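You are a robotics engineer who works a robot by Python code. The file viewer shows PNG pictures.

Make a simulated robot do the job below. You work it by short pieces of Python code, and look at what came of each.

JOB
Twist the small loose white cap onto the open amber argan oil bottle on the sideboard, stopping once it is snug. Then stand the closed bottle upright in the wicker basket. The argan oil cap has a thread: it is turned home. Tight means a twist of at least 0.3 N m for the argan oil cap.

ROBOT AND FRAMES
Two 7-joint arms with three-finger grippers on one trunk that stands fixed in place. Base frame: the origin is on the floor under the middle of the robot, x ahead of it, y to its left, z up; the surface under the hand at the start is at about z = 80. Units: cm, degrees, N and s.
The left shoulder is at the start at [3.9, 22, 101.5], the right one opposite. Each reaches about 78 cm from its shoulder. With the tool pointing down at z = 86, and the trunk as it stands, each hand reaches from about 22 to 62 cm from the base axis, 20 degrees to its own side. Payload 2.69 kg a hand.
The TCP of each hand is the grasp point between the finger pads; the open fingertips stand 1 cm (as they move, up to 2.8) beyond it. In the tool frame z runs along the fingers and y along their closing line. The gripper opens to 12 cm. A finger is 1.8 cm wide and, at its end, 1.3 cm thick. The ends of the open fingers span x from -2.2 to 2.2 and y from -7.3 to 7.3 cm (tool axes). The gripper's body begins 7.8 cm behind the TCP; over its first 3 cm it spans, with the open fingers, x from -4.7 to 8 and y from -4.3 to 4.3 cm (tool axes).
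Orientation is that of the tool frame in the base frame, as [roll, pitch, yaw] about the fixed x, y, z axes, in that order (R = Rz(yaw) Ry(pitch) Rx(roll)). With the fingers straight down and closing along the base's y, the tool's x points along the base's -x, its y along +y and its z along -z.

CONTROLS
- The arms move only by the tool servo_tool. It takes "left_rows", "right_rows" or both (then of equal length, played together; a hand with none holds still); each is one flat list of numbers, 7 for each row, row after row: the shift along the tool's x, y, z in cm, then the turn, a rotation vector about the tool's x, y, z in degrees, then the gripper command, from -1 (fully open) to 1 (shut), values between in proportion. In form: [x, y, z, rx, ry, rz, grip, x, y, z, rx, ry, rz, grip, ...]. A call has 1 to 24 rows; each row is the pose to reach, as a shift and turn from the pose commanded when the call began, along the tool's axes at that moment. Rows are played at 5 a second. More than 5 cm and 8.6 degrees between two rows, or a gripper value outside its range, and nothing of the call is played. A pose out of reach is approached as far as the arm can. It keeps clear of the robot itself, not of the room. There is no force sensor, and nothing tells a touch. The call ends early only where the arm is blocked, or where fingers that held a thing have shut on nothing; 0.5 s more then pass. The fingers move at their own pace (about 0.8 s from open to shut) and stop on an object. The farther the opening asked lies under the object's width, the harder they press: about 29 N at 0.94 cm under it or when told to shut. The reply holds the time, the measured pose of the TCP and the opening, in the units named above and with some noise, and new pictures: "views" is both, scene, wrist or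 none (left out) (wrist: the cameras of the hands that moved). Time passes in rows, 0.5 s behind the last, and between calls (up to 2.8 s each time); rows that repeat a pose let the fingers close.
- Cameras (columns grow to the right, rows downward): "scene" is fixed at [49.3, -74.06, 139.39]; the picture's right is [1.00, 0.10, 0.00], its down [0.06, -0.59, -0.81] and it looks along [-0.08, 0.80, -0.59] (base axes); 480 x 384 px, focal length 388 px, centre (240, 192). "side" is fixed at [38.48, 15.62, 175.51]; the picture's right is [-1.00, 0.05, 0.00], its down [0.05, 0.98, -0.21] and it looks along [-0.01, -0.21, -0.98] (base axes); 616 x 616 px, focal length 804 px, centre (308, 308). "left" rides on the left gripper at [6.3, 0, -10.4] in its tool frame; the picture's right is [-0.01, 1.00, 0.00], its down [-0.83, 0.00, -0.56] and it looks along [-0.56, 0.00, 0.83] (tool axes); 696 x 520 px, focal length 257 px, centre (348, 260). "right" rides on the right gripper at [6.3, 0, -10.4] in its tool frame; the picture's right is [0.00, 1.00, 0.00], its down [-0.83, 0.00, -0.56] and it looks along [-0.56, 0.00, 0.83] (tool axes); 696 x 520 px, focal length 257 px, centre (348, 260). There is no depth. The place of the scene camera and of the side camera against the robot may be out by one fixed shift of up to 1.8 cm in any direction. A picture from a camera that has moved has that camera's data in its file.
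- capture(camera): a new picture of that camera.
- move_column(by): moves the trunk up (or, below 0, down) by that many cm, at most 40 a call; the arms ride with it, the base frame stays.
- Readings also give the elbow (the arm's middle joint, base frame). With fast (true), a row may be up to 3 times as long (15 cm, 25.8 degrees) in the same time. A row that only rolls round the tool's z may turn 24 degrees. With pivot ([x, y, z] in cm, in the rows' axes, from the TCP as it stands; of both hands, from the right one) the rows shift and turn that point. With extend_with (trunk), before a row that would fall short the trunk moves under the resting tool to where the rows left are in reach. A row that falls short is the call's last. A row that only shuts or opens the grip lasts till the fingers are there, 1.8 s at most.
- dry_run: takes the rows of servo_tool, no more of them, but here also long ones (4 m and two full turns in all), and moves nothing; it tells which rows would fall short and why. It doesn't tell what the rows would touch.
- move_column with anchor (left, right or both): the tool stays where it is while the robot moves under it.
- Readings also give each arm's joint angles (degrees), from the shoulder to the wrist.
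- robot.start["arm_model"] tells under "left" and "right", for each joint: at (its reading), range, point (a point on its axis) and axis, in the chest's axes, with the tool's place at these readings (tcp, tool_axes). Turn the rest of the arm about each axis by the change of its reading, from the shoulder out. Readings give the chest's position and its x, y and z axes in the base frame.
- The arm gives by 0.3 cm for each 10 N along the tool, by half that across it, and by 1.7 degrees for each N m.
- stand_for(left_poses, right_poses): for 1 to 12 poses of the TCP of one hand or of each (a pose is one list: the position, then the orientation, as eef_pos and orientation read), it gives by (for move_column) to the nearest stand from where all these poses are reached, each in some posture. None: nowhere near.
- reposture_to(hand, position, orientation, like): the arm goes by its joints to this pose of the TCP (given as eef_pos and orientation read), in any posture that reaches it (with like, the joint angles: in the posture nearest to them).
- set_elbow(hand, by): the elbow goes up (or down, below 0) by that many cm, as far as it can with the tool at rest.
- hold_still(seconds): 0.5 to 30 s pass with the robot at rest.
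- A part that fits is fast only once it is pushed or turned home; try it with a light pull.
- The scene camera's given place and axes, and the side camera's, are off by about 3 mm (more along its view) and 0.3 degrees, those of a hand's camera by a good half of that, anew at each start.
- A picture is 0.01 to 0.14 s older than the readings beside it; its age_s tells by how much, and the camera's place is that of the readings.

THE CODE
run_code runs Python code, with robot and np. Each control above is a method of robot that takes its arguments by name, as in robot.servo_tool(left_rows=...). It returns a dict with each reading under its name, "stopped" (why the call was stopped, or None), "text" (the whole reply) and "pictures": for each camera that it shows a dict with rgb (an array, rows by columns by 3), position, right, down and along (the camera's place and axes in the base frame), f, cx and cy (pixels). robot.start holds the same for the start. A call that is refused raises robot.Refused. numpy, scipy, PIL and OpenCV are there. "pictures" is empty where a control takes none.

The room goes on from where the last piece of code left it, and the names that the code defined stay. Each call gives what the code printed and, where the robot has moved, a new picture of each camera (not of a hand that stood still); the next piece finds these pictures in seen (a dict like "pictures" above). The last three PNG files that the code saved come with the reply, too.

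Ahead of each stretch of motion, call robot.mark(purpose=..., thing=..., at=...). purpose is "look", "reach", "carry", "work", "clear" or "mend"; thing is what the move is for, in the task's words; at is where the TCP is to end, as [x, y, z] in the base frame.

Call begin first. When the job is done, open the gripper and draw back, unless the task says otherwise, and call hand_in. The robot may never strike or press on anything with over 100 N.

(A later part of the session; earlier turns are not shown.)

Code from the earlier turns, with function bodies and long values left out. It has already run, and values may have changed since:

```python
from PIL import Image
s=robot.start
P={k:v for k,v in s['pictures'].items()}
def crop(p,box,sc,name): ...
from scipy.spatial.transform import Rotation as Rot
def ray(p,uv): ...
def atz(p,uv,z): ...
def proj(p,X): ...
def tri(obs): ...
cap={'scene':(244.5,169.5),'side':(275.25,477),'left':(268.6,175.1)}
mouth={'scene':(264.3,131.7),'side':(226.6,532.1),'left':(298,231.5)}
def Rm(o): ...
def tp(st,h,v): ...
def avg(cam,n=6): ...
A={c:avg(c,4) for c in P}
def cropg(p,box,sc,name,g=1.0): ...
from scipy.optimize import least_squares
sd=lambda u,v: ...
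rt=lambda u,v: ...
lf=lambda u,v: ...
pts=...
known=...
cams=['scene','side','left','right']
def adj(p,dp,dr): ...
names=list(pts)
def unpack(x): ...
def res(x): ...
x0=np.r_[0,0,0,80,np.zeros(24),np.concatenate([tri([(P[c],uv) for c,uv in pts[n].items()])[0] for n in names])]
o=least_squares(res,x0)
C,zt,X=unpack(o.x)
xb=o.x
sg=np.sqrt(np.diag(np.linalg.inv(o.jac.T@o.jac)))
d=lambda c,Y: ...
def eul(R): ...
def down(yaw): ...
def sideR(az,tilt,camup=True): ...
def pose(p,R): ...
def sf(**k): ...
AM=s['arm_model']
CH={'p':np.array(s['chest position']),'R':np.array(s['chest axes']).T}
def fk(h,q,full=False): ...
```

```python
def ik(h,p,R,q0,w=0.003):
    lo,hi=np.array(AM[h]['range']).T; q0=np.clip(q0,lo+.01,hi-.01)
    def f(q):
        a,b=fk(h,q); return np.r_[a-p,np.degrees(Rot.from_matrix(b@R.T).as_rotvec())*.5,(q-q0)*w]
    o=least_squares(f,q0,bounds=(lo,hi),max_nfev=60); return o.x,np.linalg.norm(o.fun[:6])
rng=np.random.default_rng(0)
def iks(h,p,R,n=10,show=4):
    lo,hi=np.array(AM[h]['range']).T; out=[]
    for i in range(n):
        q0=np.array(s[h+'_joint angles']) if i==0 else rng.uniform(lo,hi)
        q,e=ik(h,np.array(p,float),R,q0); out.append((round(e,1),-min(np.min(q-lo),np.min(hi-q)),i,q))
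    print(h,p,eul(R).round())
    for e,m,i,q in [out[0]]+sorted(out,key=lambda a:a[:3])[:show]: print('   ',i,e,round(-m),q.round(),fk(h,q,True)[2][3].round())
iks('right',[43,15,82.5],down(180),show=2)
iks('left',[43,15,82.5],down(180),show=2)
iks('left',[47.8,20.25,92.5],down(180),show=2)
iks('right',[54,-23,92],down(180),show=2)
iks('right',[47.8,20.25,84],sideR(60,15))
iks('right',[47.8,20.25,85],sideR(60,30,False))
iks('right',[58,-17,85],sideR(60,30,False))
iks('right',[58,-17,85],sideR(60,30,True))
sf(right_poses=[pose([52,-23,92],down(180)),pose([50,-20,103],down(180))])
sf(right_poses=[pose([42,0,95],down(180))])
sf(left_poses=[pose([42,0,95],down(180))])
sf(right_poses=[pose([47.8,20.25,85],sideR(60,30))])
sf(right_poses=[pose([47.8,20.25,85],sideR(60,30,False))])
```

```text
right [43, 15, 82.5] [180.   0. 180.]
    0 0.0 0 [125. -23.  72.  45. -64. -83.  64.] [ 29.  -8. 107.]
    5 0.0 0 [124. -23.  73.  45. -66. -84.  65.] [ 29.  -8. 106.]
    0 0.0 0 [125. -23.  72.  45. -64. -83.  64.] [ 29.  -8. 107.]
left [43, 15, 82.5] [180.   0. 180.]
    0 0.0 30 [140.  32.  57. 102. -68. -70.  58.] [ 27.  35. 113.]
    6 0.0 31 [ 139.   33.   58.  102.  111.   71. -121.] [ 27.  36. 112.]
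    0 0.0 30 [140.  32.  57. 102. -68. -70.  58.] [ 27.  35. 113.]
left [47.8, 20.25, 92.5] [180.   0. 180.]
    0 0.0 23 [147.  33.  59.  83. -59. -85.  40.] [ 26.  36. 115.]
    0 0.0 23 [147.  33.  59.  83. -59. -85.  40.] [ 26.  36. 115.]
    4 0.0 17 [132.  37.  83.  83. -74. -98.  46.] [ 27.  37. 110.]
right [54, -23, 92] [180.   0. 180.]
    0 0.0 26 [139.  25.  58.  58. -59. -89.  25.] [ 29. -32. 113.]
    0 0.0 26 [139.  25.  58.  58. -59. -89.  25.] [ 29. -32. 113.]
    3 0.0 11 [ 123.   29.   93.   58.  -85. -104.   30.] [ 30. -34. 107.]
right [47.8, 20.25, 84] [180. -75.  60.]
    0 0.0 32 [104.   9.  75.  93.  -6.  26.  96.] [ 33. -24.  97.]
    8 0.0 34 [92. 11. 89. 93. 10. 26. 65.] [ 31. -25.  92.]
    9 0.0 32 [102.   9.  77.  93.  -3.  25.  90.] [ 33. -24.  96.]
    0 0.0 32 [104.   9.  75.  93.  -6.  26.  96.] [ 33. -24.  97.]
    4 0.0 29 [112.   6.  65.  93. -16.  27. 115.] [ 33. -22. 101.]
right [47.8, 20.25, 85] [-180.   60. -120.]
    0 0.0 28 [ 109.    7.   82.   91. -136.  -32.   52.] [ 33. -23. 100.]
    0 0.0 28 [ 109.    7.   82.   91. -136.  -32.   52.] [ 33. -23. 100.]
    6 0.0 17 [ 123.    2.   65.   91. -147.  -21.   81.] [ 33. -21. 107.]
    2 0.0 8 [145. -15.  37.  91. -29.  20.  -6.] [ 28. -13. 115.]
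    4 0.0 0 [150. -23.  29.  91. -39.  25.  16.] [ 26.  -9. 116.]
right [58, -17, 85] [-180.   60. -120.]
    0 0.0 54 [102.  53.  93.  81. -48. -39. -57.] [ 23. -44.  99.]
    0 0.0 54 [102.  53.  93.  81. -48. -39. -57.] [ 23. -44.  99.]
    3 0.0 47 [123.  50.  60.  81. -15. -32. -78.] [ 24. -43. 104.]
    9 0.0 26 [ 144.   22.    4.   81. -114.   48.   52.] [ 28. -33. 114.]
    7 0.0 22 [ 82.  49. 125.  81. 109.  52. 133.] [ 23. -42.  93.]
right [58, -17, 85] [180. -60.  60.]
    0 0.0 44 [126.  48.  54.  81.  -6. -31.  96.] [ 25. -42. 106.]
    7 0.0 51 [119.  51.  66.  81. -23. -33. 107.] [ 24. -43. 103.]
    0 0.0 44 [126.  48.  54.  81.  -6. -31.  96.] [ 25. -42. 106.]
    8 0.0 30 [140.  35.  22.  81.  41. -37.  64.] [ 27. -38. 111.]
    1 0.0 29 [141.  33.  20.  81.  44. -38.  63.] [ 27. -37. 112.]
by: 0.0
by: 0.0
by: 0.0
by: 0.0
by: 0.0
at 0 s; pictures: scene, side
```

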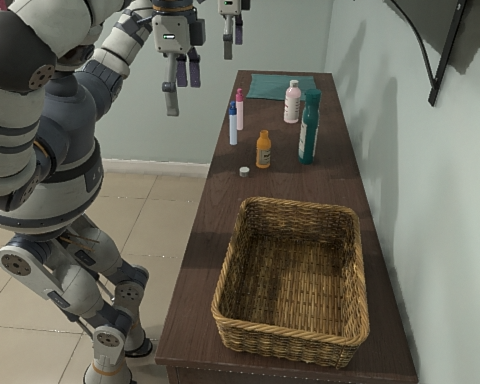

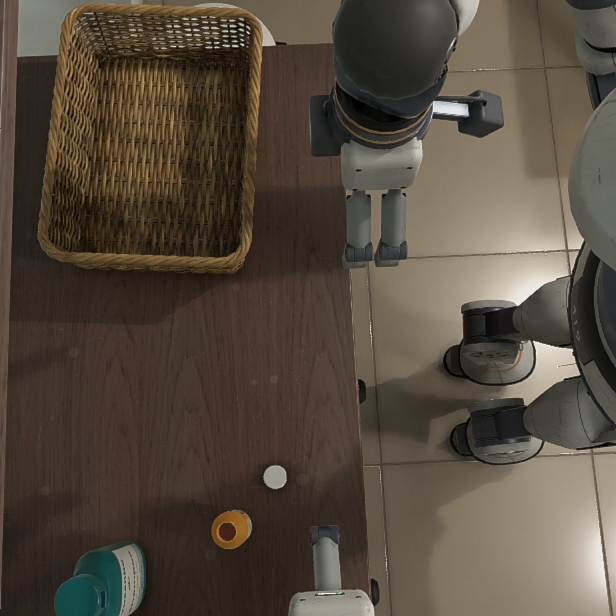

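```python
from scipy.spatial.transform import Slerp
CMD={h:[np.array(s[h+'_eef_pos'],float),Rm(s[h+'_orientation']),-1.0] for h in ('left','right')}
G=lambda gap:float(np.clip(1-gap/6,-1,1))
def rows(h,path):
    p0,R0,_=CMD[h]; out=[]
    for p,R,g in path:
        out+=list(R0.T@(np.array(p)-p0))+list(np.degrees(Rot.from_matrix(R0.T@R).as_rotvec()))+[g]
    return [float(v) for v in out]
def steps(h,path):
    a=[CMD[h]]+list(path)
    return max(np.linalg.norm(np.array(a[i+1][0])-a[i][0]) for i in range(len(path))),max(np.degrees(Rot.from_matrix(a[i][1].T@a[i+1][1]).magnitude()) for i in range(len(path)))
def dry(**k):
    print({h:np.round(steps(h,p),1) for h,p in k.items()})
    r=robot.dry_run(**{h+'_rows':rows(h,p) for h,p in k.items()}); print(r['text']); return r
def err(r,h): return np.array(r[h+'_eef_pos'])-CMD[h][0],np.degrees(Rot.from_matrix(Rm(r[h+'_orientation'])@CMD[h][1].T).as_rotvec())
def go(views=None,quiet=False,**k):
    global last
    kw={h+'_rows':rows(h,p) for h,p in k.items()}
    if views: kw['views']=views
    r=robot.servo_tool(**kw); last=r
    for h,p in k.items(): CMD[h]=[np.array(p[-1][0],float),p[-1][1],p[-1][2]]
    if not quiet or r['stopped']: print(r['text']); print('stopped',r['stopped'])
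    for h in CMD: print(h,'err',*err(r,h),r[h+'_finger_gap'])
    return r
def ease(n,a=0.25):
    t=(np.arange(n)+.5)/n; v=np.minimum(1,np.minimum(t,1-t)/a); return np.cumsum(v)/v.sum()
def bez(ps,u):
    ps=[np.array(p,float) for p in ps]
    while len(ps)>1: ps=[(1-u)*a+u*b for a,b in zip(ps,ps[1:])]
    return ps[0]
def seg(st,ps,R,g,n,a=0.25,rend=1.0):
    sl=Slerp([0,1],Rot.from_matrix([st[1],R]))
    return [(bez([st[0]]+list(ps),u),sl(min(1,u/rend)).as_matrix(),st[2]+(g-st[2])*min(1,u/0.7)) for u in np.clip(ease(n,a),0,1)]
def trace(h,path,q,every=3):
    for i,(p,R,g) in enumerate(path):
        q,e=ik(h,p,R,np.array(q))
        if i%every==every-1: f=fk(h,q,True)[2]; print(i,p.round(1),q.round(),round(e,2),'elb',f[3].round(),'wr',f[5].round())
B=np.array([47.8,20.25]); ZT=79.87
RG=sideR(60,25)
L1=seg(CMD['left'],[[41.5,15,106],[43,14.95,98],[43,14.95,86.5]],down(228),G(5),24,rend=0.8)
R1=seg(CMD['right'],[[38,-2,102],[37.5,2.4,88]],RG,G(7.5),24)
dry(left=L1,right=R1)
trace('right',R1,s['right_joint angles']); trace('left',L1,s['left_joint angles'])
```

```text
{'left': array([1.7, 3.3]), 'right': array([1.6, 7.2])}
every row is in reach
2 [ 33.7  -7.9 111.1] [ 169.   21.   73.   83.  -36. -102.   64.] 0.0 elb [ 20. -30. 125.] wr [ 34.  -9. 133.]
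5 [ 34.7  -6.3 108.5] [166.  25.  70.  86. -32. -92.  75.] 0.0 elb [ 21. -32. 123.] wr [ 36. -11. 130.]
8 [ 35.9  -4.4 104.9] [163.  30.  66.  95. -28. -76.  89.] 0.0 elb [ 21. -35. 122.] wr [ 38. -14. 125.]
11 [ 36.7  -2.5 101. ] [161.  36.  60. 107. -27. -55. 103.] 0.0 elb [ 21. -37. 120.] wr [ 37. -16. 119.]
14 [37.3 -0.8 96.9] [160.  40.  52. 119. -27. -30. 115.] 0.0 elb [ 21. -39. 118.] wr [ 35. -17. 112.]
17 [37.5  0.9 92.6] [158.  37.  42. 131. -24.  -0. 124.] 0.0 elb [ 22. -38. 118.] wr [ 32. -17. 104.]
20 [37.5  2.  89.2] [151.  33.  40. 138. -19.  24. 126.] 0.0 elb [ 25. -36. 116.] wr [ 29. -16.  99.]
23 [37.5  2.4 88. ] [146.  31.  41. 139. -17.  32. 127.] 0.0 elb [ 26. -35. 115.] wr [ 28. -15.  97.]
2 [ 38.7  25.5 109.8] [ 169.   40.   62.   81.  -50. -110.   40.] 0.0 elb [ 18.  39. 121.] wr [ 39.  25. 132.]
5 [ 39.8  21.9 107.9] [ 167.   36.   61.   83.  -48. -104.   51.] 0.0 elb [ 19.  37. 122.] wr [ 40.  22. 130.]
8 [ 40.9  18.5 104.8] [165.  32.  59.  85. -47. -97.  64.] 0.0 elb [ 20.  35. 122.] wr [ 41.  19. 127.]
11 [ 41.8  16.5 101.1] [163.  29.  57.  89. -47. -90.  76.] 0.0 elb [ 22.  34. 121.] wr [ 42.  16. 123.]
14 [42.5 15.4 96.8] [160.  28.  53.  93. -48. -82.  87.] 0.0 elb [ 23.  34. 121.] wr [ 42.  15. 119.]
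17 [42.9 15.  92. ] [157.  27.  50.  97. -50. -74.  97.] 0.0 elb [ 24.  33. 120.] wr [ 43.  15. 114.]
20 [43.  15.  87.9] [153.  27.  47.  99. -54. -68.  99.] 0.0 elb [ 25.  33. 118.] wr [ 43.  15. 110.]
23 [43.  15.  86.5] [152.  27.  47. 100. -55. -66. 100.] 0.0 elb [ 25.  33. 118.] wr [ 43.  15. 109.]
at 0 s; pictures: scene, side
```

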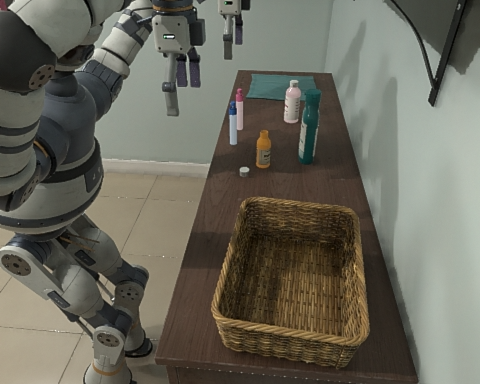

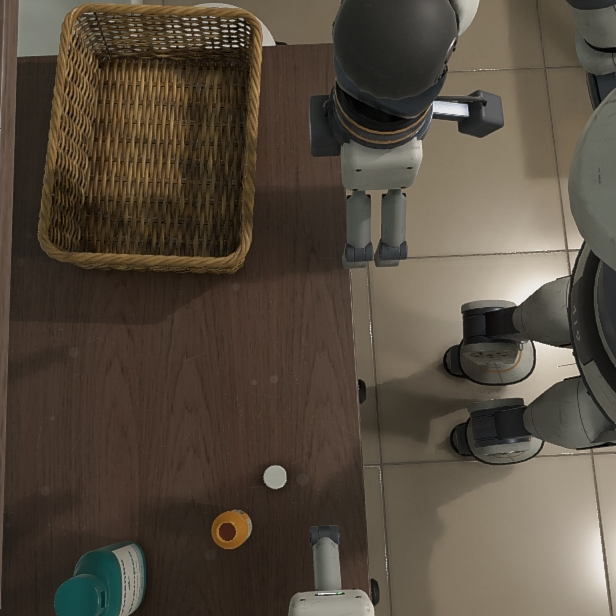

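```python
L1=seg(CMD['left'],[[41.5,15,106],[43,14.95,98],[43,14.95,85.8]],down(228),G(4.6),22,rend=0.8)
R1=seg(CMD['right'],[[38,-2,102],[37.5,2.4,88]],RG,G(7.5),22)
robot.mark(purpose='reach',thing='small white cap',at=[43,14.95,82.9])
r1=go(left=L1,right=R1)
```

```text
time: 5.0
left_eef_pos: [42.94, 15.08, 85.82]
left_orientation: [179.8, -0.1, -132.1]
left_finger_gap: 4.77
left_joint angles: [148.0, 29.4, 51.8, 100.3, -59.8, -69.7, 102.2]
left_elbow: [26.08, 34.24, 115.95]
right_eef_pos: [37.48, 2.48, 88.06]
right_orientation: [-179.9, -64.7, 60.1]
right_finger_gap: 7.6
right_joint angles: [152.6, 24.2, 34.1, 138.9, -27.3, 35.5, 142.5]
right_elbow: [25.96, -32.44, 118.03]
left joints allow a turn about the tool's z of: [280.0, -140.0]
right joints allow a turn about the tool's z of: [160.0, -130.0]
trunk travel left (down, up): [-38.2, 5.6]
chest position: [2.06, 0.05, 102.18]
chest axes: [[0.9337, 0.0, -0.358], [0.0, 1.0, 0.0001], [0.358, 0.0, 0.9337]]
stopped None
left err [-0.06  0.13  0.02] [ 0.06  0.22 -0.1 ] 4.77
right err [-0.02  0.08  0.06] [-0.24  0.19  0.19] 7.6
at 5 s; pictures: scene, right, left, side
```

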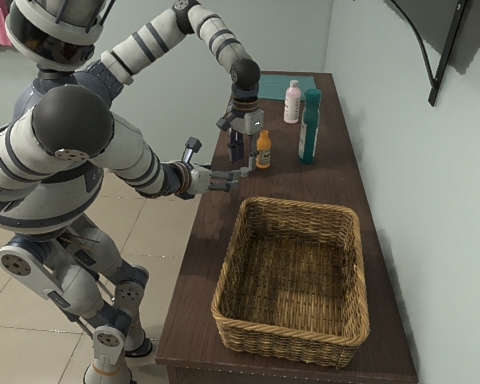

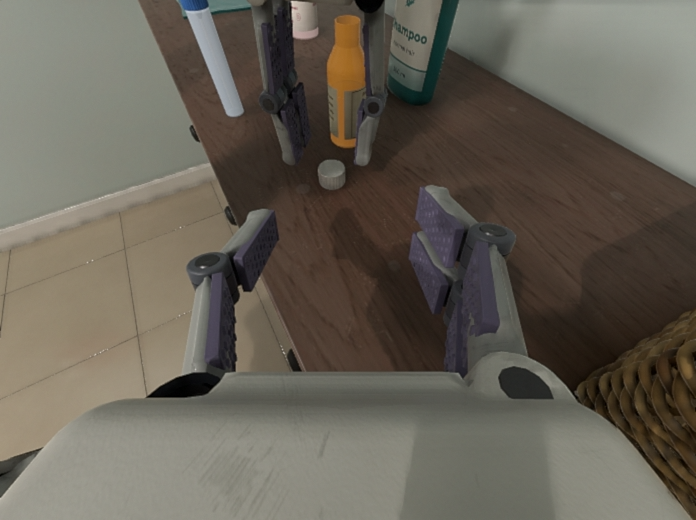

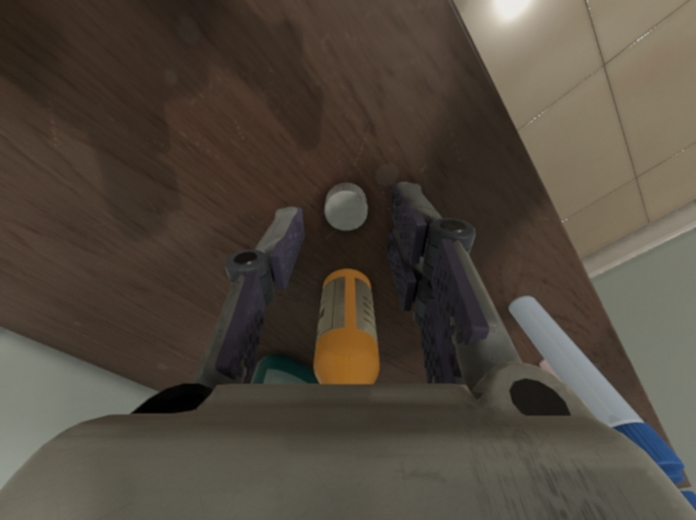

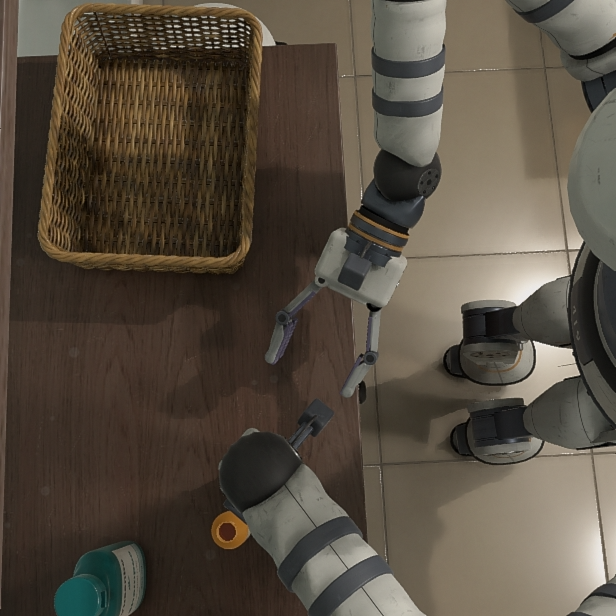

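```python
P1={c:avg(c,3) for c in cams}
cropg(P1['left'],(270,155,430,295),6,'a.png',1.8)
cropg(P1['right'],(270,5,400,200),6,'b.png',1.5)
cropg(P1['right'],(330,60,696,260),3,'c.png',2.4)
for c in ('left','right'): print(P1[c]['position'],seen[c]['position'],P1[c]['along']*100,seen[c]['along']*100)
for c in ('left','right'):
    for n in names: print(c,n,proj(P1[c],X[n]))
```

```text
[38.69 10.1  96.24] [38.69 10.1  96.24] [ 37.13  41.1  -83.26] [ 37.13  41.1  -83.26]
[34.12 -3.49 98.19] [34.12 -3.49 98.19] [ 25.84  44.7  -85.63] [ 25.84  44.7  -85.63]
left T1 [388.92 178.5 ]
left T2 [194.82  37.36]
left T3 [176.75  82.42]
left T4 [346.95 322.54]
left T5 [-19.91 258.33]
left T6 [164.6  367.91]
left T7 [592.15 367.12]
left cap [348.8  214.29]
left mouth [350.12 427.91]
left blue [700.72 526.99]
left pink [699.43 561.21]
left sham [210.58 811.54]
right T1 [304.13 189.53]
right T2 [395.46 266.87]
right T3 [416.19 252.43]
right T4 [357.09 119.79]
right T5 [619.13 197.04]
right T6 [514.11 109.86]
right T7 [194.82  70.89]
right cap [332.55 169.19]
right mouth [349.26  20.07]
right blue [174.61 -54.86]
right pink [165.22 -76.02]
right sham [ 471.14 -218.2 ]
at 5 s; pictures: a.png, b.png, c.png
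```

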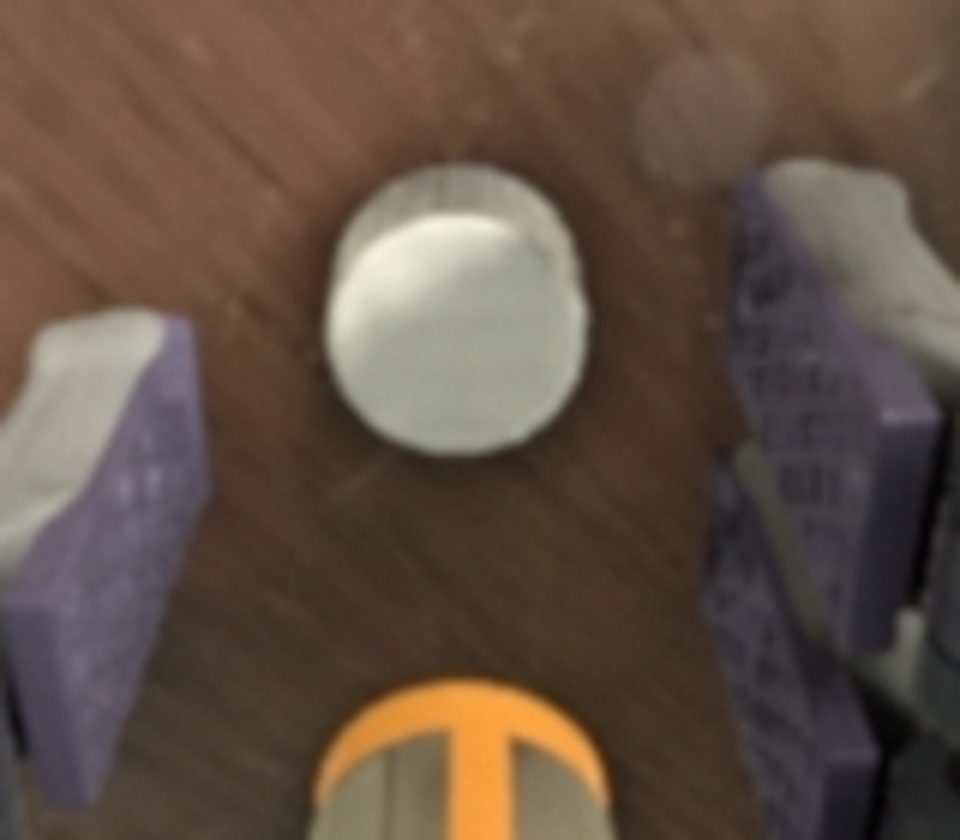

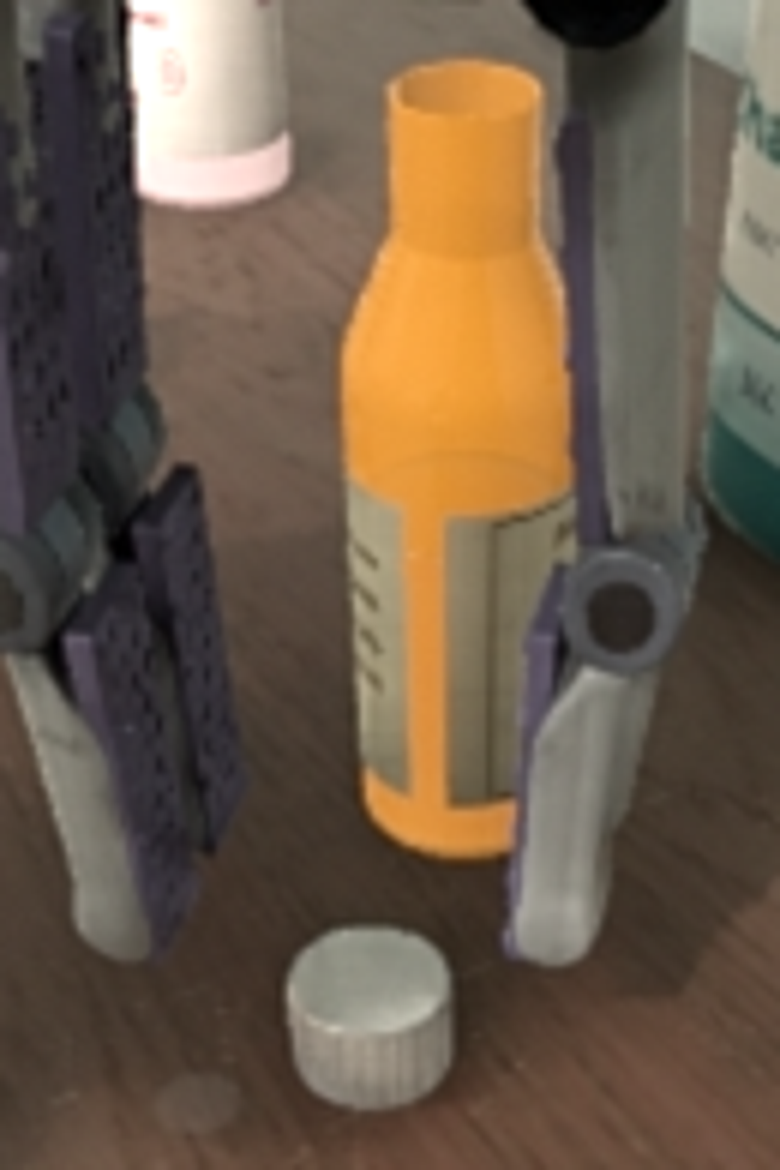

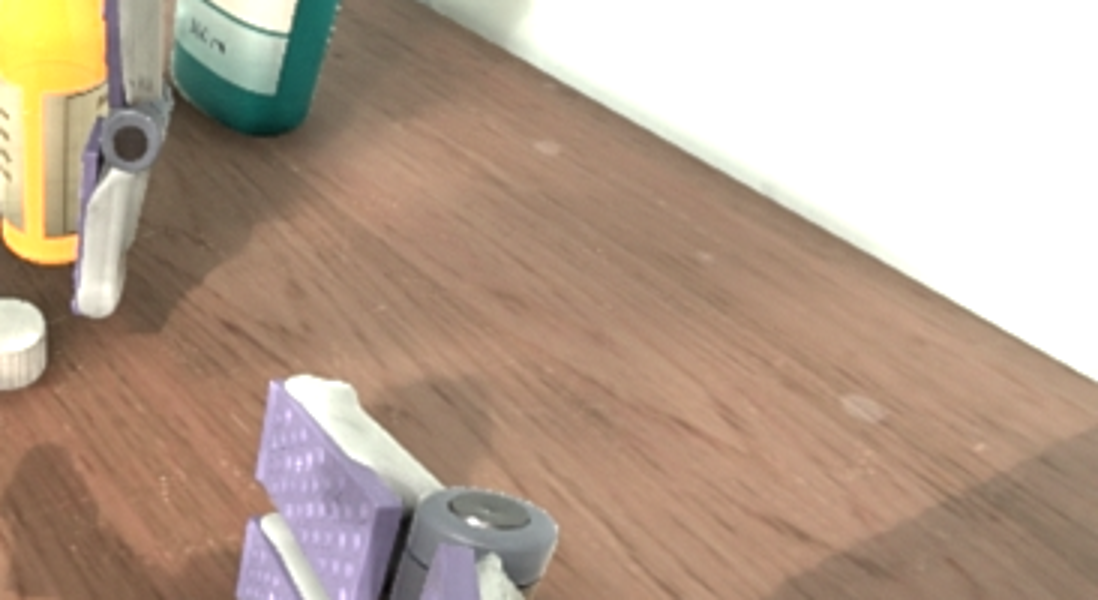

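```python
from scipy import ndimage as ndi
def blob(p,uv,r):
    a=ndi.gaussian_filter(np.asarray(p['rgb'],float)[...,2],r*0.55)-ndi.gaussian_filter(np.asarray(p['rgb'],float)[...,2],r*1.3)
    u,v=map(int,uv); w=a[v-5:v+6,u-5:u+6]; w=np.clip(w-w.max()*0.7,0,None); cy,cx=ndi.center_of_mass(w); return (u-5+cx+.5,v-5+cy+.5)
V=dict(P); V['left1']=P1['left']; V['right1']=P1['right']
pts['T1'].update(left1=(387.2,174.7),right1=(303,189))
pts['T2'].update(left1=blob(P1['left'],(188,29),10)); pts['T3'].update(left1=blob(P1['left'],(171,77),7))
print(pts['T2'],pts['T3'])
pts['T5'].update(right1=(617.7,196)); pts['T6'].update(right1=(512.3,109.3))
pts['cap'].update(left1=(346.25,211.8),right1=(331.7,168.0)); pts['mouth'].update(right1=(347.5,19.8))
def adjc(p,e,sh=0):
    M=np.c_[p['right'],p['down'],p['along']]; return adj(p,M@e[:3]+sh,M@e[3:])
def unpack(x):
    C={}
    for v in V:
        i=cams.index(v.rstrip('0123456789')); C[v]=adjc(V[v],x[4+6*i:10+6*i],x[:3] if i<2 else 0)
    return C,x[3],dict(zip(names,x[32:].reshape(-1,3)))
def res(x):
    C,zt,X=unpack(x); r=list(x[:3]/1.0)
    for i in range(4): r+=list(x[4+6*i:10+6*i]/(0.28 if i<2 else 0.17))
    for n in names:
        for c,uv in pts[n].items(): r+=list((proj(C[c],X[n])-uv)/(0.4 if c in cams else 0.7))
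        if n[0]=='T': r.append((X[n][2]-zt)/0.02)
    for c,Xk,uv,sg in known: r+=list((proj(C[c],Xk)-uv)/np.array(sg))
    e,w,g,f=x[28:32]; r+=[(w-.85)/.1,(g-2.36)/.1,(f-1.3)/.1]
    for c,v,uv in (('left1',[w,-g,e],(301.7,208)),('left1',[-w,-g,e],(305.2,237)),('left1',[f+w,g,e],(393.3,184.5)),('left1',[f-w,g,e],(391.2,216.7)),('left1',[-f+w,g,e],(389.2,232)),('left1',[-f-w,g,e],(386.8,255)),
                   ('right1',[w,-g,e],(353.8,164.2)),('right1',[f+w,g,e],(297.5,165.3)),('right1',[-f-w,g,e],(311.2,135.8))):
        r+=list((proj(C[c],tp(r1,'left',v))-uv)/1.0)
    return np.array(r)
x0=np.r_[xb[:4],np.zeros(24),2.7,.85,2.36,1.3,xb[28:]]
o=least_squares(res,x0); C,zt,X=unpack(o.x); xc=o.x
sg=np.sqrt(np.diag(np.linalg.inv(o.jac.T@o.jac)))
print(o.cost,o.x[:4],sg[:4]);print(o.x[4:28].reshape(4,6)); print(o.x[28:32],sg[28:32],o.fun[-18:])
for i,n in enumerate(names): print(n,X[n],sg[32+3*i:35+3*i])
def cal(p,c):
    i=cams.index(c); return adjc(p,xc[4+6*i:10+6*i],xc[:3] if i<2 else 0)
print('cap in tool',Rm(r1['left_orientation']).T@(X['cap']-r1['left_eef_pos']))
print('cap d',43.5*d('left1',X['cap']),27.8*d('right1',X['cap']),'neck',26*d('right1',X['mouth']))
for z in (80,85,86,87,88,88.5,89,90): print(z,(proj(C['right1'],[*X['mouth'][:2],z])-[270,5])*6, 233/6*d('right1',np.r_[X['mouth'][:2],z]))
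```

```text
{'side': (274.0, 379.14285714285717), 'right': (416.6666666666667, 198.5), 'left': (197.66666666666669, 171.0), 'left1': (np.float64(188.74995710344177), np.float64(29.73918433718715))} {'side': (254.28571428571428, 382.2857142857143), 'right': (416.3333333333333, 211.16666666666666), 'left': (204.66666666666669, 186.0), 'left1': (np.float64(170.66933519755963), np.float64(76.62437909087184))}
23.149351387579397 [ 0.79  0.34 -0.66 80.02] [0.26 0.33 0.3  0.08]
[[-0.13 -0.03  0.08  0.13  0.25  0.12]
 [-0.2  -0.03  0.04  0.23  0.12  0.02]
 [ 0.26  0.3   0.17  0.33 -0.15 -0.06]
 [-0.02  0.02 -0.18  0.09  0.14  0.17]]
[2.7  0.86 2.41 1.31] [0.08 0.02 0.03 0.03] [ 1.02  1.32  0.6   0.39  0.67  0.21 -0.11 -0.78  0.54 -1.41  0.58  1.11 -0.07 -0.31  0.09  0.18  0.26  0.77]
T1 [39.88 15.4  80.02] [0.04 0.04 0.08]
T2 [42.67  3.63 80.03] [0.05 0.04 0.08]
T3 [45.03  3.92 80.02] [0.05 0.04 0.08]
T4 [50.68 23.22 80.02] [0.06 0.06 0.08]
T5 [66.36 -0.79 80.02] [0.1  0.06 0.08]
T6 [69.49 15.18 80.02] [0.1  0.07 0.08]
T7 [36.16 45.95 80.02] [0.07 0.09 0.08]
cap [42.96 15.   81.58] [0.04 0.04 0.09]
mouth [47.8  20.31 90.55] [0.05 0.05 0.08]
blue [38.2  31.89 93.55] [0.05 0.06 0.09]
pink [39.17 41.79 93.65] [0.08 0.12 0.2 ]
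sham [ 60.12  24.99 100.16] [0.12 0.07 0.12]
cap in tool [ 0.04 -0.09  4.24]
cap d 2.6489414389273414 2.699664948204425 neck 2.1163332108282362
80 [465.18 804.13] 4.524898028199855
85 [465.95 527.69] 3.87853957113376
86 [466.13 460.97] 3.74926787972054
87 [466.33 389.48] 3.6199961883073213
88 [466.55 312.69] 3.490724496894102
88.5 [466.66 272.13] 3.4260886511874924
89 [466.78 230.  ] 3.361452805480883
90 [467.02 140.7 ] 3.232181114067664
at 5 s; pictures: none, as the robot has not moved
```

```python
L2=seg(CMD['left'],[[43.02,14.89,83.03]],down(228),G(4.6),4)
L2+= [L2[-1],(L2[-1][0],L2[-1][1],1.0)]
robot.mark(purpose='reach',thing='small white cap',at=[42.96,15.0,83.05])
r2=go(left=L2)
```

```text
time: 7.0
left_eef_pos: [43.1, 15.02, 83.17]
left_orientation: [179.8, 0.0, -132.1]
left_finger_gap: 2.56
left_joint angles: [145.7, 28.7, 49.6, 101.2, -62.0, -65.6, 103.3]
left_elbow: [26.79, 34.08, 115.09]
right_eef_pos: [37.49, 2.47, 88.08]
right_orientation: [-179.9, -64.7, 60.3]
right_finger_gap: 7.6
right_joint angles: [152.6, 24.2, 34.1, 138.9, -27.3, 35.5, 142.5]
right_elbow: [25.73, -32.36, 117.56]
left joints allow a turn about the tool's z of: [280.0, -140.0]
trunk travel left (down, up): [-38.2, 5.6]
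chest position: [2.06, 0.06, 102.18]
chest axes: [[0.9337, 0.0, -0.358], [0.0, 1.0, 0.0], [0.358, 0.0, 0.9337]]
stopped None
left err [0.08 0.13 0.14] [ 0.13  0.15 -0.1 ] 2.56
right err [-0.01  0.07  0.08] [-0.24  0.19  0.39] 7.6
at 7 s; pictures: scene, left, side
```

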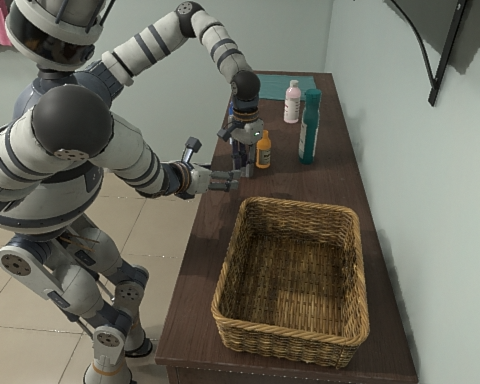

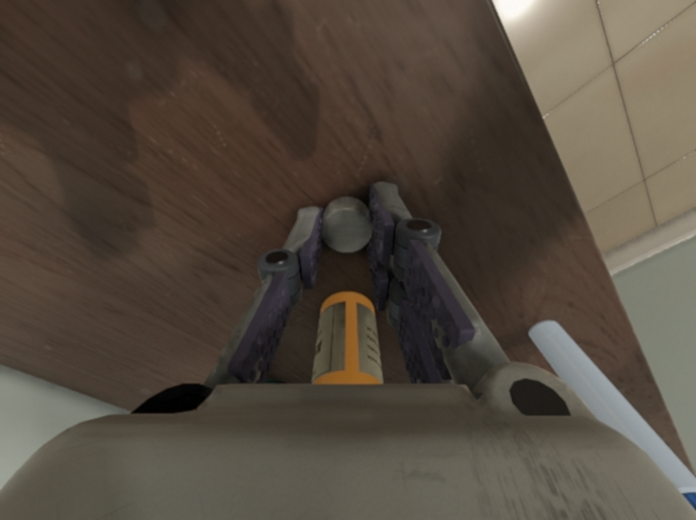

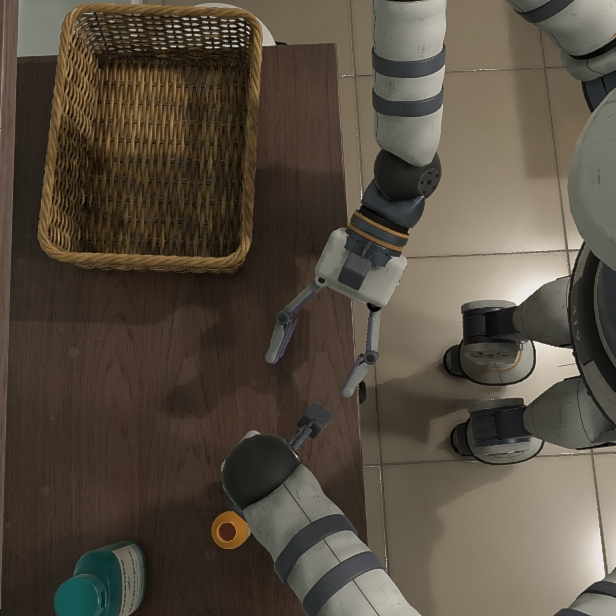

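```python
P2={c:cal(avg(c,3),c) for c in cams}
cropg(P2['left'],(290,170,410,280),7,'a.png',2.2)
cropg(P2['right'],(280,110,390,210),8,'b.png',1.8)
# basket heights by plane sweep between side and scene / right start view
import cv2
def ortho(p,x0,x1,y0,y1,z,st=0.1):
    xs,ys=np.meshgrid(np.arange(x0,x1,st),np.arange(y0,y1,st)); uv=proj(p,np.stack([xs,ys,np.full_like(xs,z)],-1))-.5
    return ndi.map_coordinates(np.asarray(p['rgb'],float).mean(-1),[uv[...,1],uv[...,0]],order=1)
def sweep(a,b,box,zs):
    out=[]
    for z in zs:
        i,j=[ortho(p,*box,z) for p in (a,b)]; i,j=[ndi.gaussian_filter(k,1.5)-ndi.gaussian_filter(k,8) for k in (i,j)]
        out.append(np.corrcoef(i.ravel(),j.ravel())[0,1])
    k=int(np.argmax(out)); return round(zs[k],2),round(out[k],2)
AC={c:cal(A[c],c) for c in cams}
for box in ((50,62,-25,-16),(50,62,-32,-24),(55,62,-34,-18)):
    print(sweep(AC['side'],AC['scene'],box,np.arange(79,83,.1)),sweep(AC['side'],AC['right'],box,np.arange(79,83,.1)))
print('rim',sweep(AC['side'],AC['scene'],(48,64,-10.5,-7),np.arange(86,92,.1)),sweep(AC['side'],AC['right'],(48,64,-10.5,-7),np.arange(86,92,.1)),sweep(AC['side'],AC['scene'],(46,62,-41,-38.5),np.arange(86,92,.1)))
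im=np.clip(ortho(AC['side'],40,72,-44,-4,89.0,0.04)*1.6,0,255).astype('uint8'); im=np.dstack([im]*3).copy()
for x in range(40,72,5): cv2.line(im,(int((x-40)*25),0),(int((x-40)*25),1000),(255,0,0),1); cv2.putText(im,str(x),(int((x-40)*25),15),0,.5,(255,255,0))
for y in range(-40,-4,5): cv2.line(im,(0,int((y+44)*25)),(800,int((y+44)*25)),(255,0,0),1); cv2.putText(im,str(y),(0,int((y+44)*25)),0,.5,(255,255,0))
Image.fromarray(im).save('c.png')
```

```text
(np.float64(80.2), np.float64(0.55)) (np.float64(80.7), np.float64(0.69))
(np.float64(80.2), np.float64(0.69)) (np.float64(80.6), np.float64(0.73))
(np.float64(80.2), np.float64(0.62)) (np.float64(80.6), np.float64(0.73))
rim (np.float64(89.3), np.float64(0.65)) (np.float64(89.4), np.float64(0.78)) (np.float64(89.8), np.float64(0.74))
at 7 s; pictures: a.png, b.png, c.png
```

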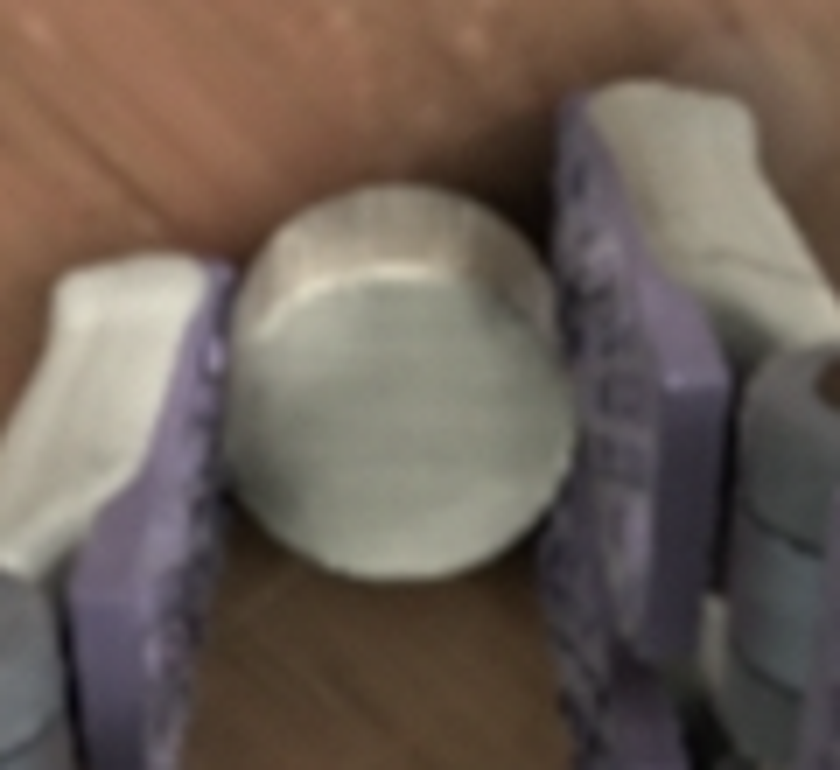

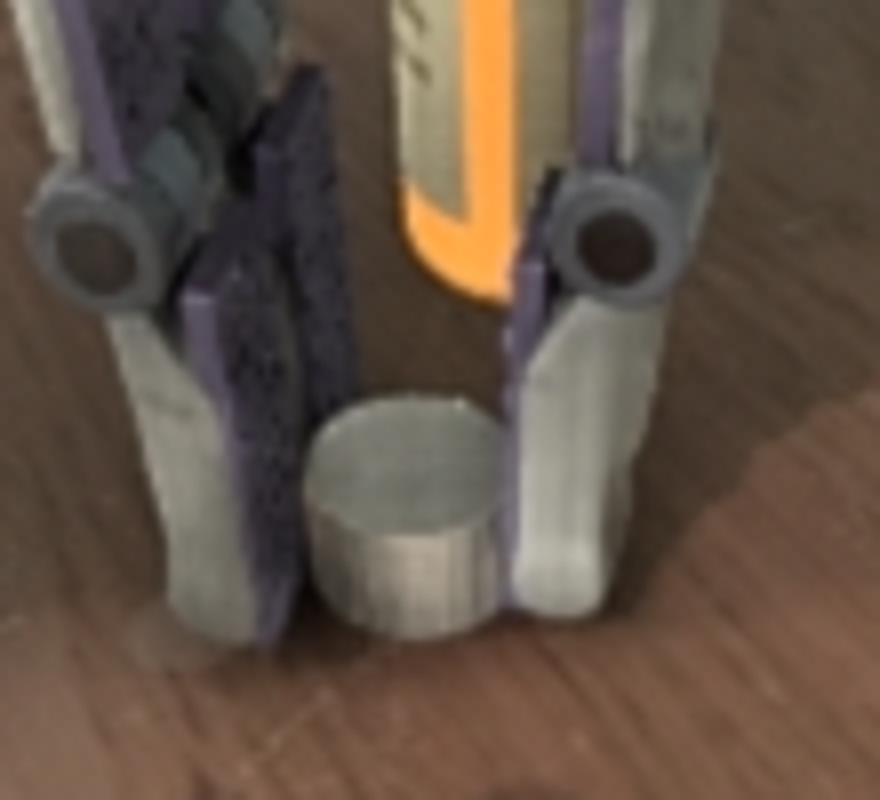

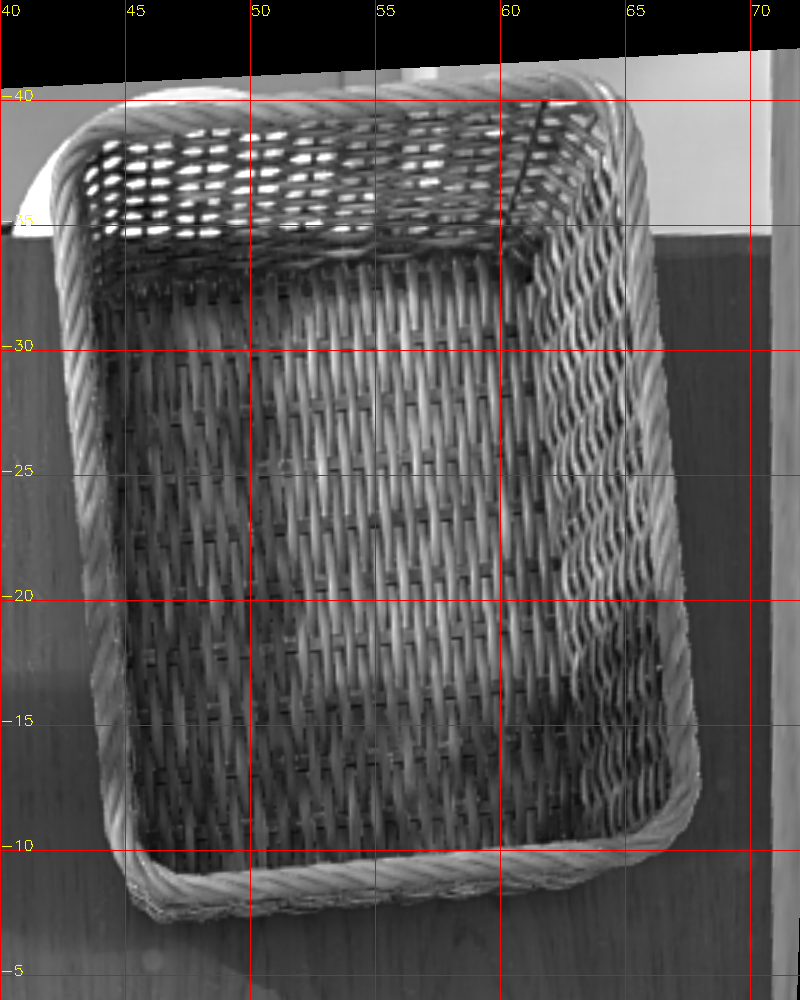

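```python
B=np.array([47.8,20.31])
gp=np.r_[B,84.8]-0.8*RG[:,2]-[0,0.07,0.07]
L3=seg(CMD['left'],[[43.0,14.9,93],[43.0,14.9,96],[44.5,16.5,96],[47.8,20.2,94.5]],down(300),1.0,16)
L3+=[L3[-1]]*4
R3=[tuple(CMD['right'])]*3+seg(CMD['right'],[gp-[3,5.2,-0.5],gp],RG,G(6.2),17)
for a,b in zip(L3,R3): print(a[0],round(np.linalg.norm(a[0][:2]-B),1),b[0])
dr=dry(left=L3,right=R3)
if 'every row is in reach' in dr['text']:
    robot.mark(purpose='carry',thing='small white cap',at=[47.8,20.3,94.5])
    r3=go(left=L3,right=R3)
```

```text
[43.02 14.89 83.44] 7.2 [37.5  2.4 88. ]
[43.02 14.89 84.62] 7.2 [37.5  2.4 88. ]
[43.02 14.9  86.41] 7.2 [37.5  2.4 88. ]
[43.04 14.92 88.59] 7.2 [37.63  2.62 87.96]
[43.1  14.99 90.62] 7.1 [38.01  3.28 87.82]
[43.21 15.12 92.23] 6.9 [38.62  4.35 87.61]
[43.4  15.33 93.46] 6.6 [39.46  5.79 87.32]
[43.68 15.63 94.35] 6.2 [40.43  7.48 87.  ]
[44.05 16.04 94.93] 5.7 [41.36  9.08 86.7 ]
[44.54 16.58 95.25] 5.0 [42.23 10.59 86.42]
[45.15 17.25 95.33] 4.0 [43.06 12.02 86.17]
[45.89 18.07 95.22] 2.9 [43.84 13.37 85.94]
[46.66 18.92 94.98] 1.8 [44.57 14.64 85.73]
[47.27 19.61 94.73] 0.9 [45.25 15.82 85.55]
[47.66 20.05 94.56] 0.3 [45.88 16.92 85.39]
[47.8 20.2 94.5] 0.1 [46.47 17.93 85.26]
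[47.8 20.2 94.5] 0.1 [46.91 18.7  85.16]
[47.8 20.2 94.5] 0.1 [47.21 19.22 85.11]
[47.8 20.2 94.5] 0.1 [47.38 19.52 85.08]
[47.8 20.2 94.5] 0.1 [47.44 19.61 85.07]
{'left': array([2.2, 6. ]), 'right': array([2., 0.])}
every row is in reach
time: 11.5
left_eef_pos: [47.84, 20.25, 94.57]
left_orientation: [-179.9, 0.0, -60.1]
left_finger_gap: 2.56
left_joint angles: [157.9, 25.1, 41.1, 80.6, -44.2, -78.5, 151.8]
left_elbow: [24.01, 32.77, 120.08]
right_eef_pos: [47.42, 19.72, 85.2]
right_orientation: [-179.3, -65.0, 59.1]
right_finger_gap: 6.18
right_joint angles: [135.3, -5.1, 47.1, 94.9, -14.5, 23.6, 144.4]
right_elbow: [31.01, -17.38, 111.64]
left joints allow a turn about the tool's z of: [330.0, -70.0]
right joints allow a turn about the tool's z of: [180.0, -70.0]
trunk travel left (down, up): [-38.2, 5.6]
chest position: [2.02, 0.06, 102.26]
chest axes: [[0.9345, 0.0, -0.3559], [0.0, 1.0, 0.0], [0.3559, 0.0, 0.9345]]
stopped None
left err [0.04 0.05 0.07] [ 0.05 -0.09 -0.1 ] 2.56
right err [-0.02  0.11  0.13] [ 0.15  0.26 -0.27] 6.18
at 12 s; pictures: scene, right, left, side
```

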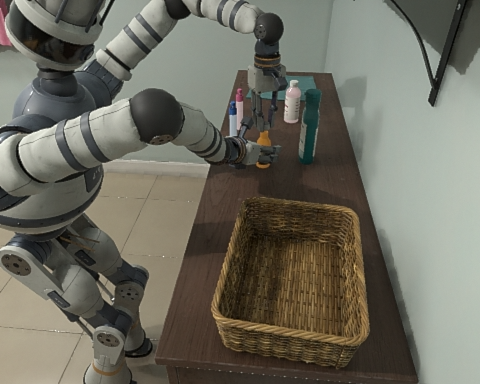

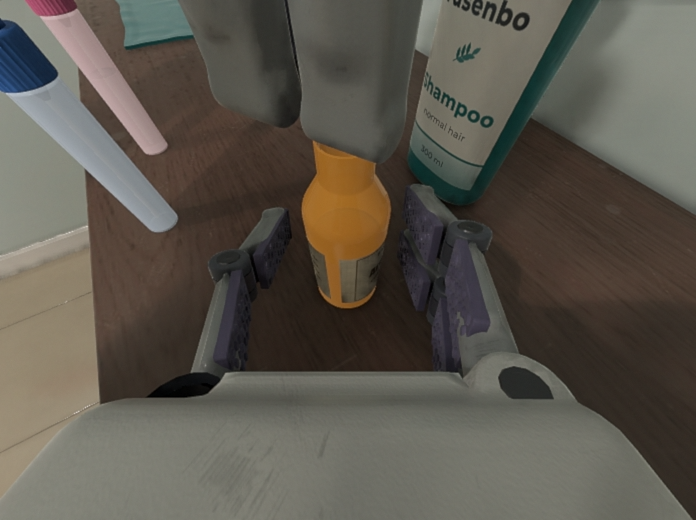

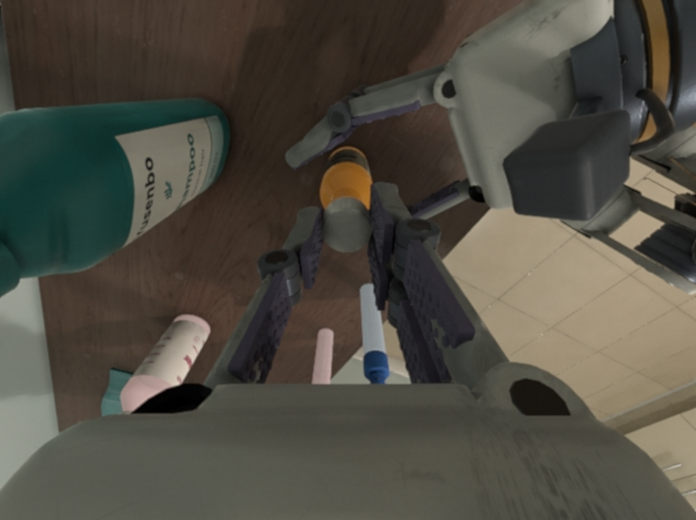

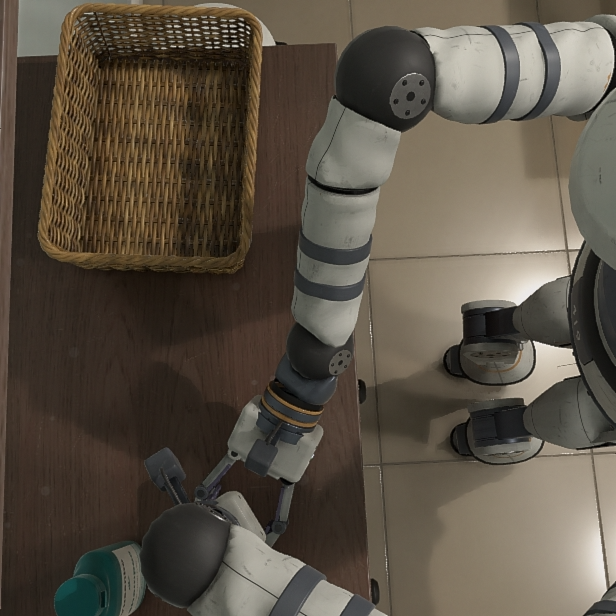

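```python
P3={c:cal(avg(c,2),c) for c in ('left','right')}
robot.mark(purpose='reach',thing='amber argan oil bottle',at=[float(v) for v in gp])
r4=go(right=[(gp,RG,G(4.6)),(gp,RG,1.0)])
P4={c:cal(avg(c,3),c) for c in cams}
def circ(c,r,R=np.eye(3),n=48):
    a=np.linspace(0,2*np.pi,n,endpoint=False); return np.array(c)+np.c_[r*np.cos(a),r*np.sin(a),0*a]@R.T
def over(p,box,sc,name,sets,g=1.5):
    a=np.clip(np.asarray(p['rgb'],float)*g,0,255); im=Image.fromarray(a.astype('uint8')).crop(box)
    im=np.array(im.resize((int(im.width*sc),int(im.height*sc)),Image.BICUBIC))
    for S,col in sets:
        for uv in (proj(p,S)-box[:2])*sc: cv2.circle(im,(int(uv[0]),int(uv[1])),1,col,-1)
    Image.fromarray(im).save(name)
def bottle(B): return [(circ([*B,90.55],1.06),(0,255,255)),(circ([*B,88.85],1.06),(0,0,255)),(circ([*B,87],1.82),(0,255,0)),(circ([*B,80.15],1.82),(0,255,0))]
def capm(r,off=(0.1,0,1.58)):
    R=Rm(r['left_orientation']); return [(circ(tp(r,'left',off),1.34,R),(255,0,0)),(circ(tp(r,'left',np.array(off)+[0,0,1.56]),1.34,R),(255,0,255))]
over(P4['left'],(290,135,410,265),7,'a.png',bottle(B)+capm(r4),1.9)
over(P4['right'],(270,110,430,320),5,'b.png',bottle(B)+capm(r4))
over(P4['scene'],(240,100,290,175),12,'c.png',[],1.6)
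```

```text
time: 12.7
left_eef_pos: [47.84, 20.25, 94.57]
left_orientation: [-179.8, 0.0, -60.1]
left_finger_gap: 2.56
left_joint angles: [157.9, 25.1, 41.1, 80.6, -44.2, -78.5, 151.8]
left_elbow: [24.01, 32.77, 120.08]
right_eef_pos: [47.44, 19.7, 85.19]
right_orientation: [-179.3, -65.2, 59.2]
right_finger_gap: 3.69
right_joint angles: [135.3, -5.0, 47.1, 94.9, -14.5, 23.6, 144.4]
right_elbow: [31.01, -17.38, 111.64]
right joints allow a turn about the tool's z of: [180.0, -70.0]
trunk travel left (down, up): [-38.2, 5.6]
chest position: [2.02, 0.06, 102.26]
chest axes: [[0.9345, 0.0, -0.3559], [0.0, 1.0, 0.0], [0.3559, 0.0, 0.9345]]
stopped None
left err [0.04 0.05 0.07] [ 0.1  -0.17 -0.1 ] 2.56
right err [0.   0.09 0.12] [ 0.32  0.15 -0.17] 3.69
at 13 s; pictures: scene, right, side, a.png, b.png, c.png
```

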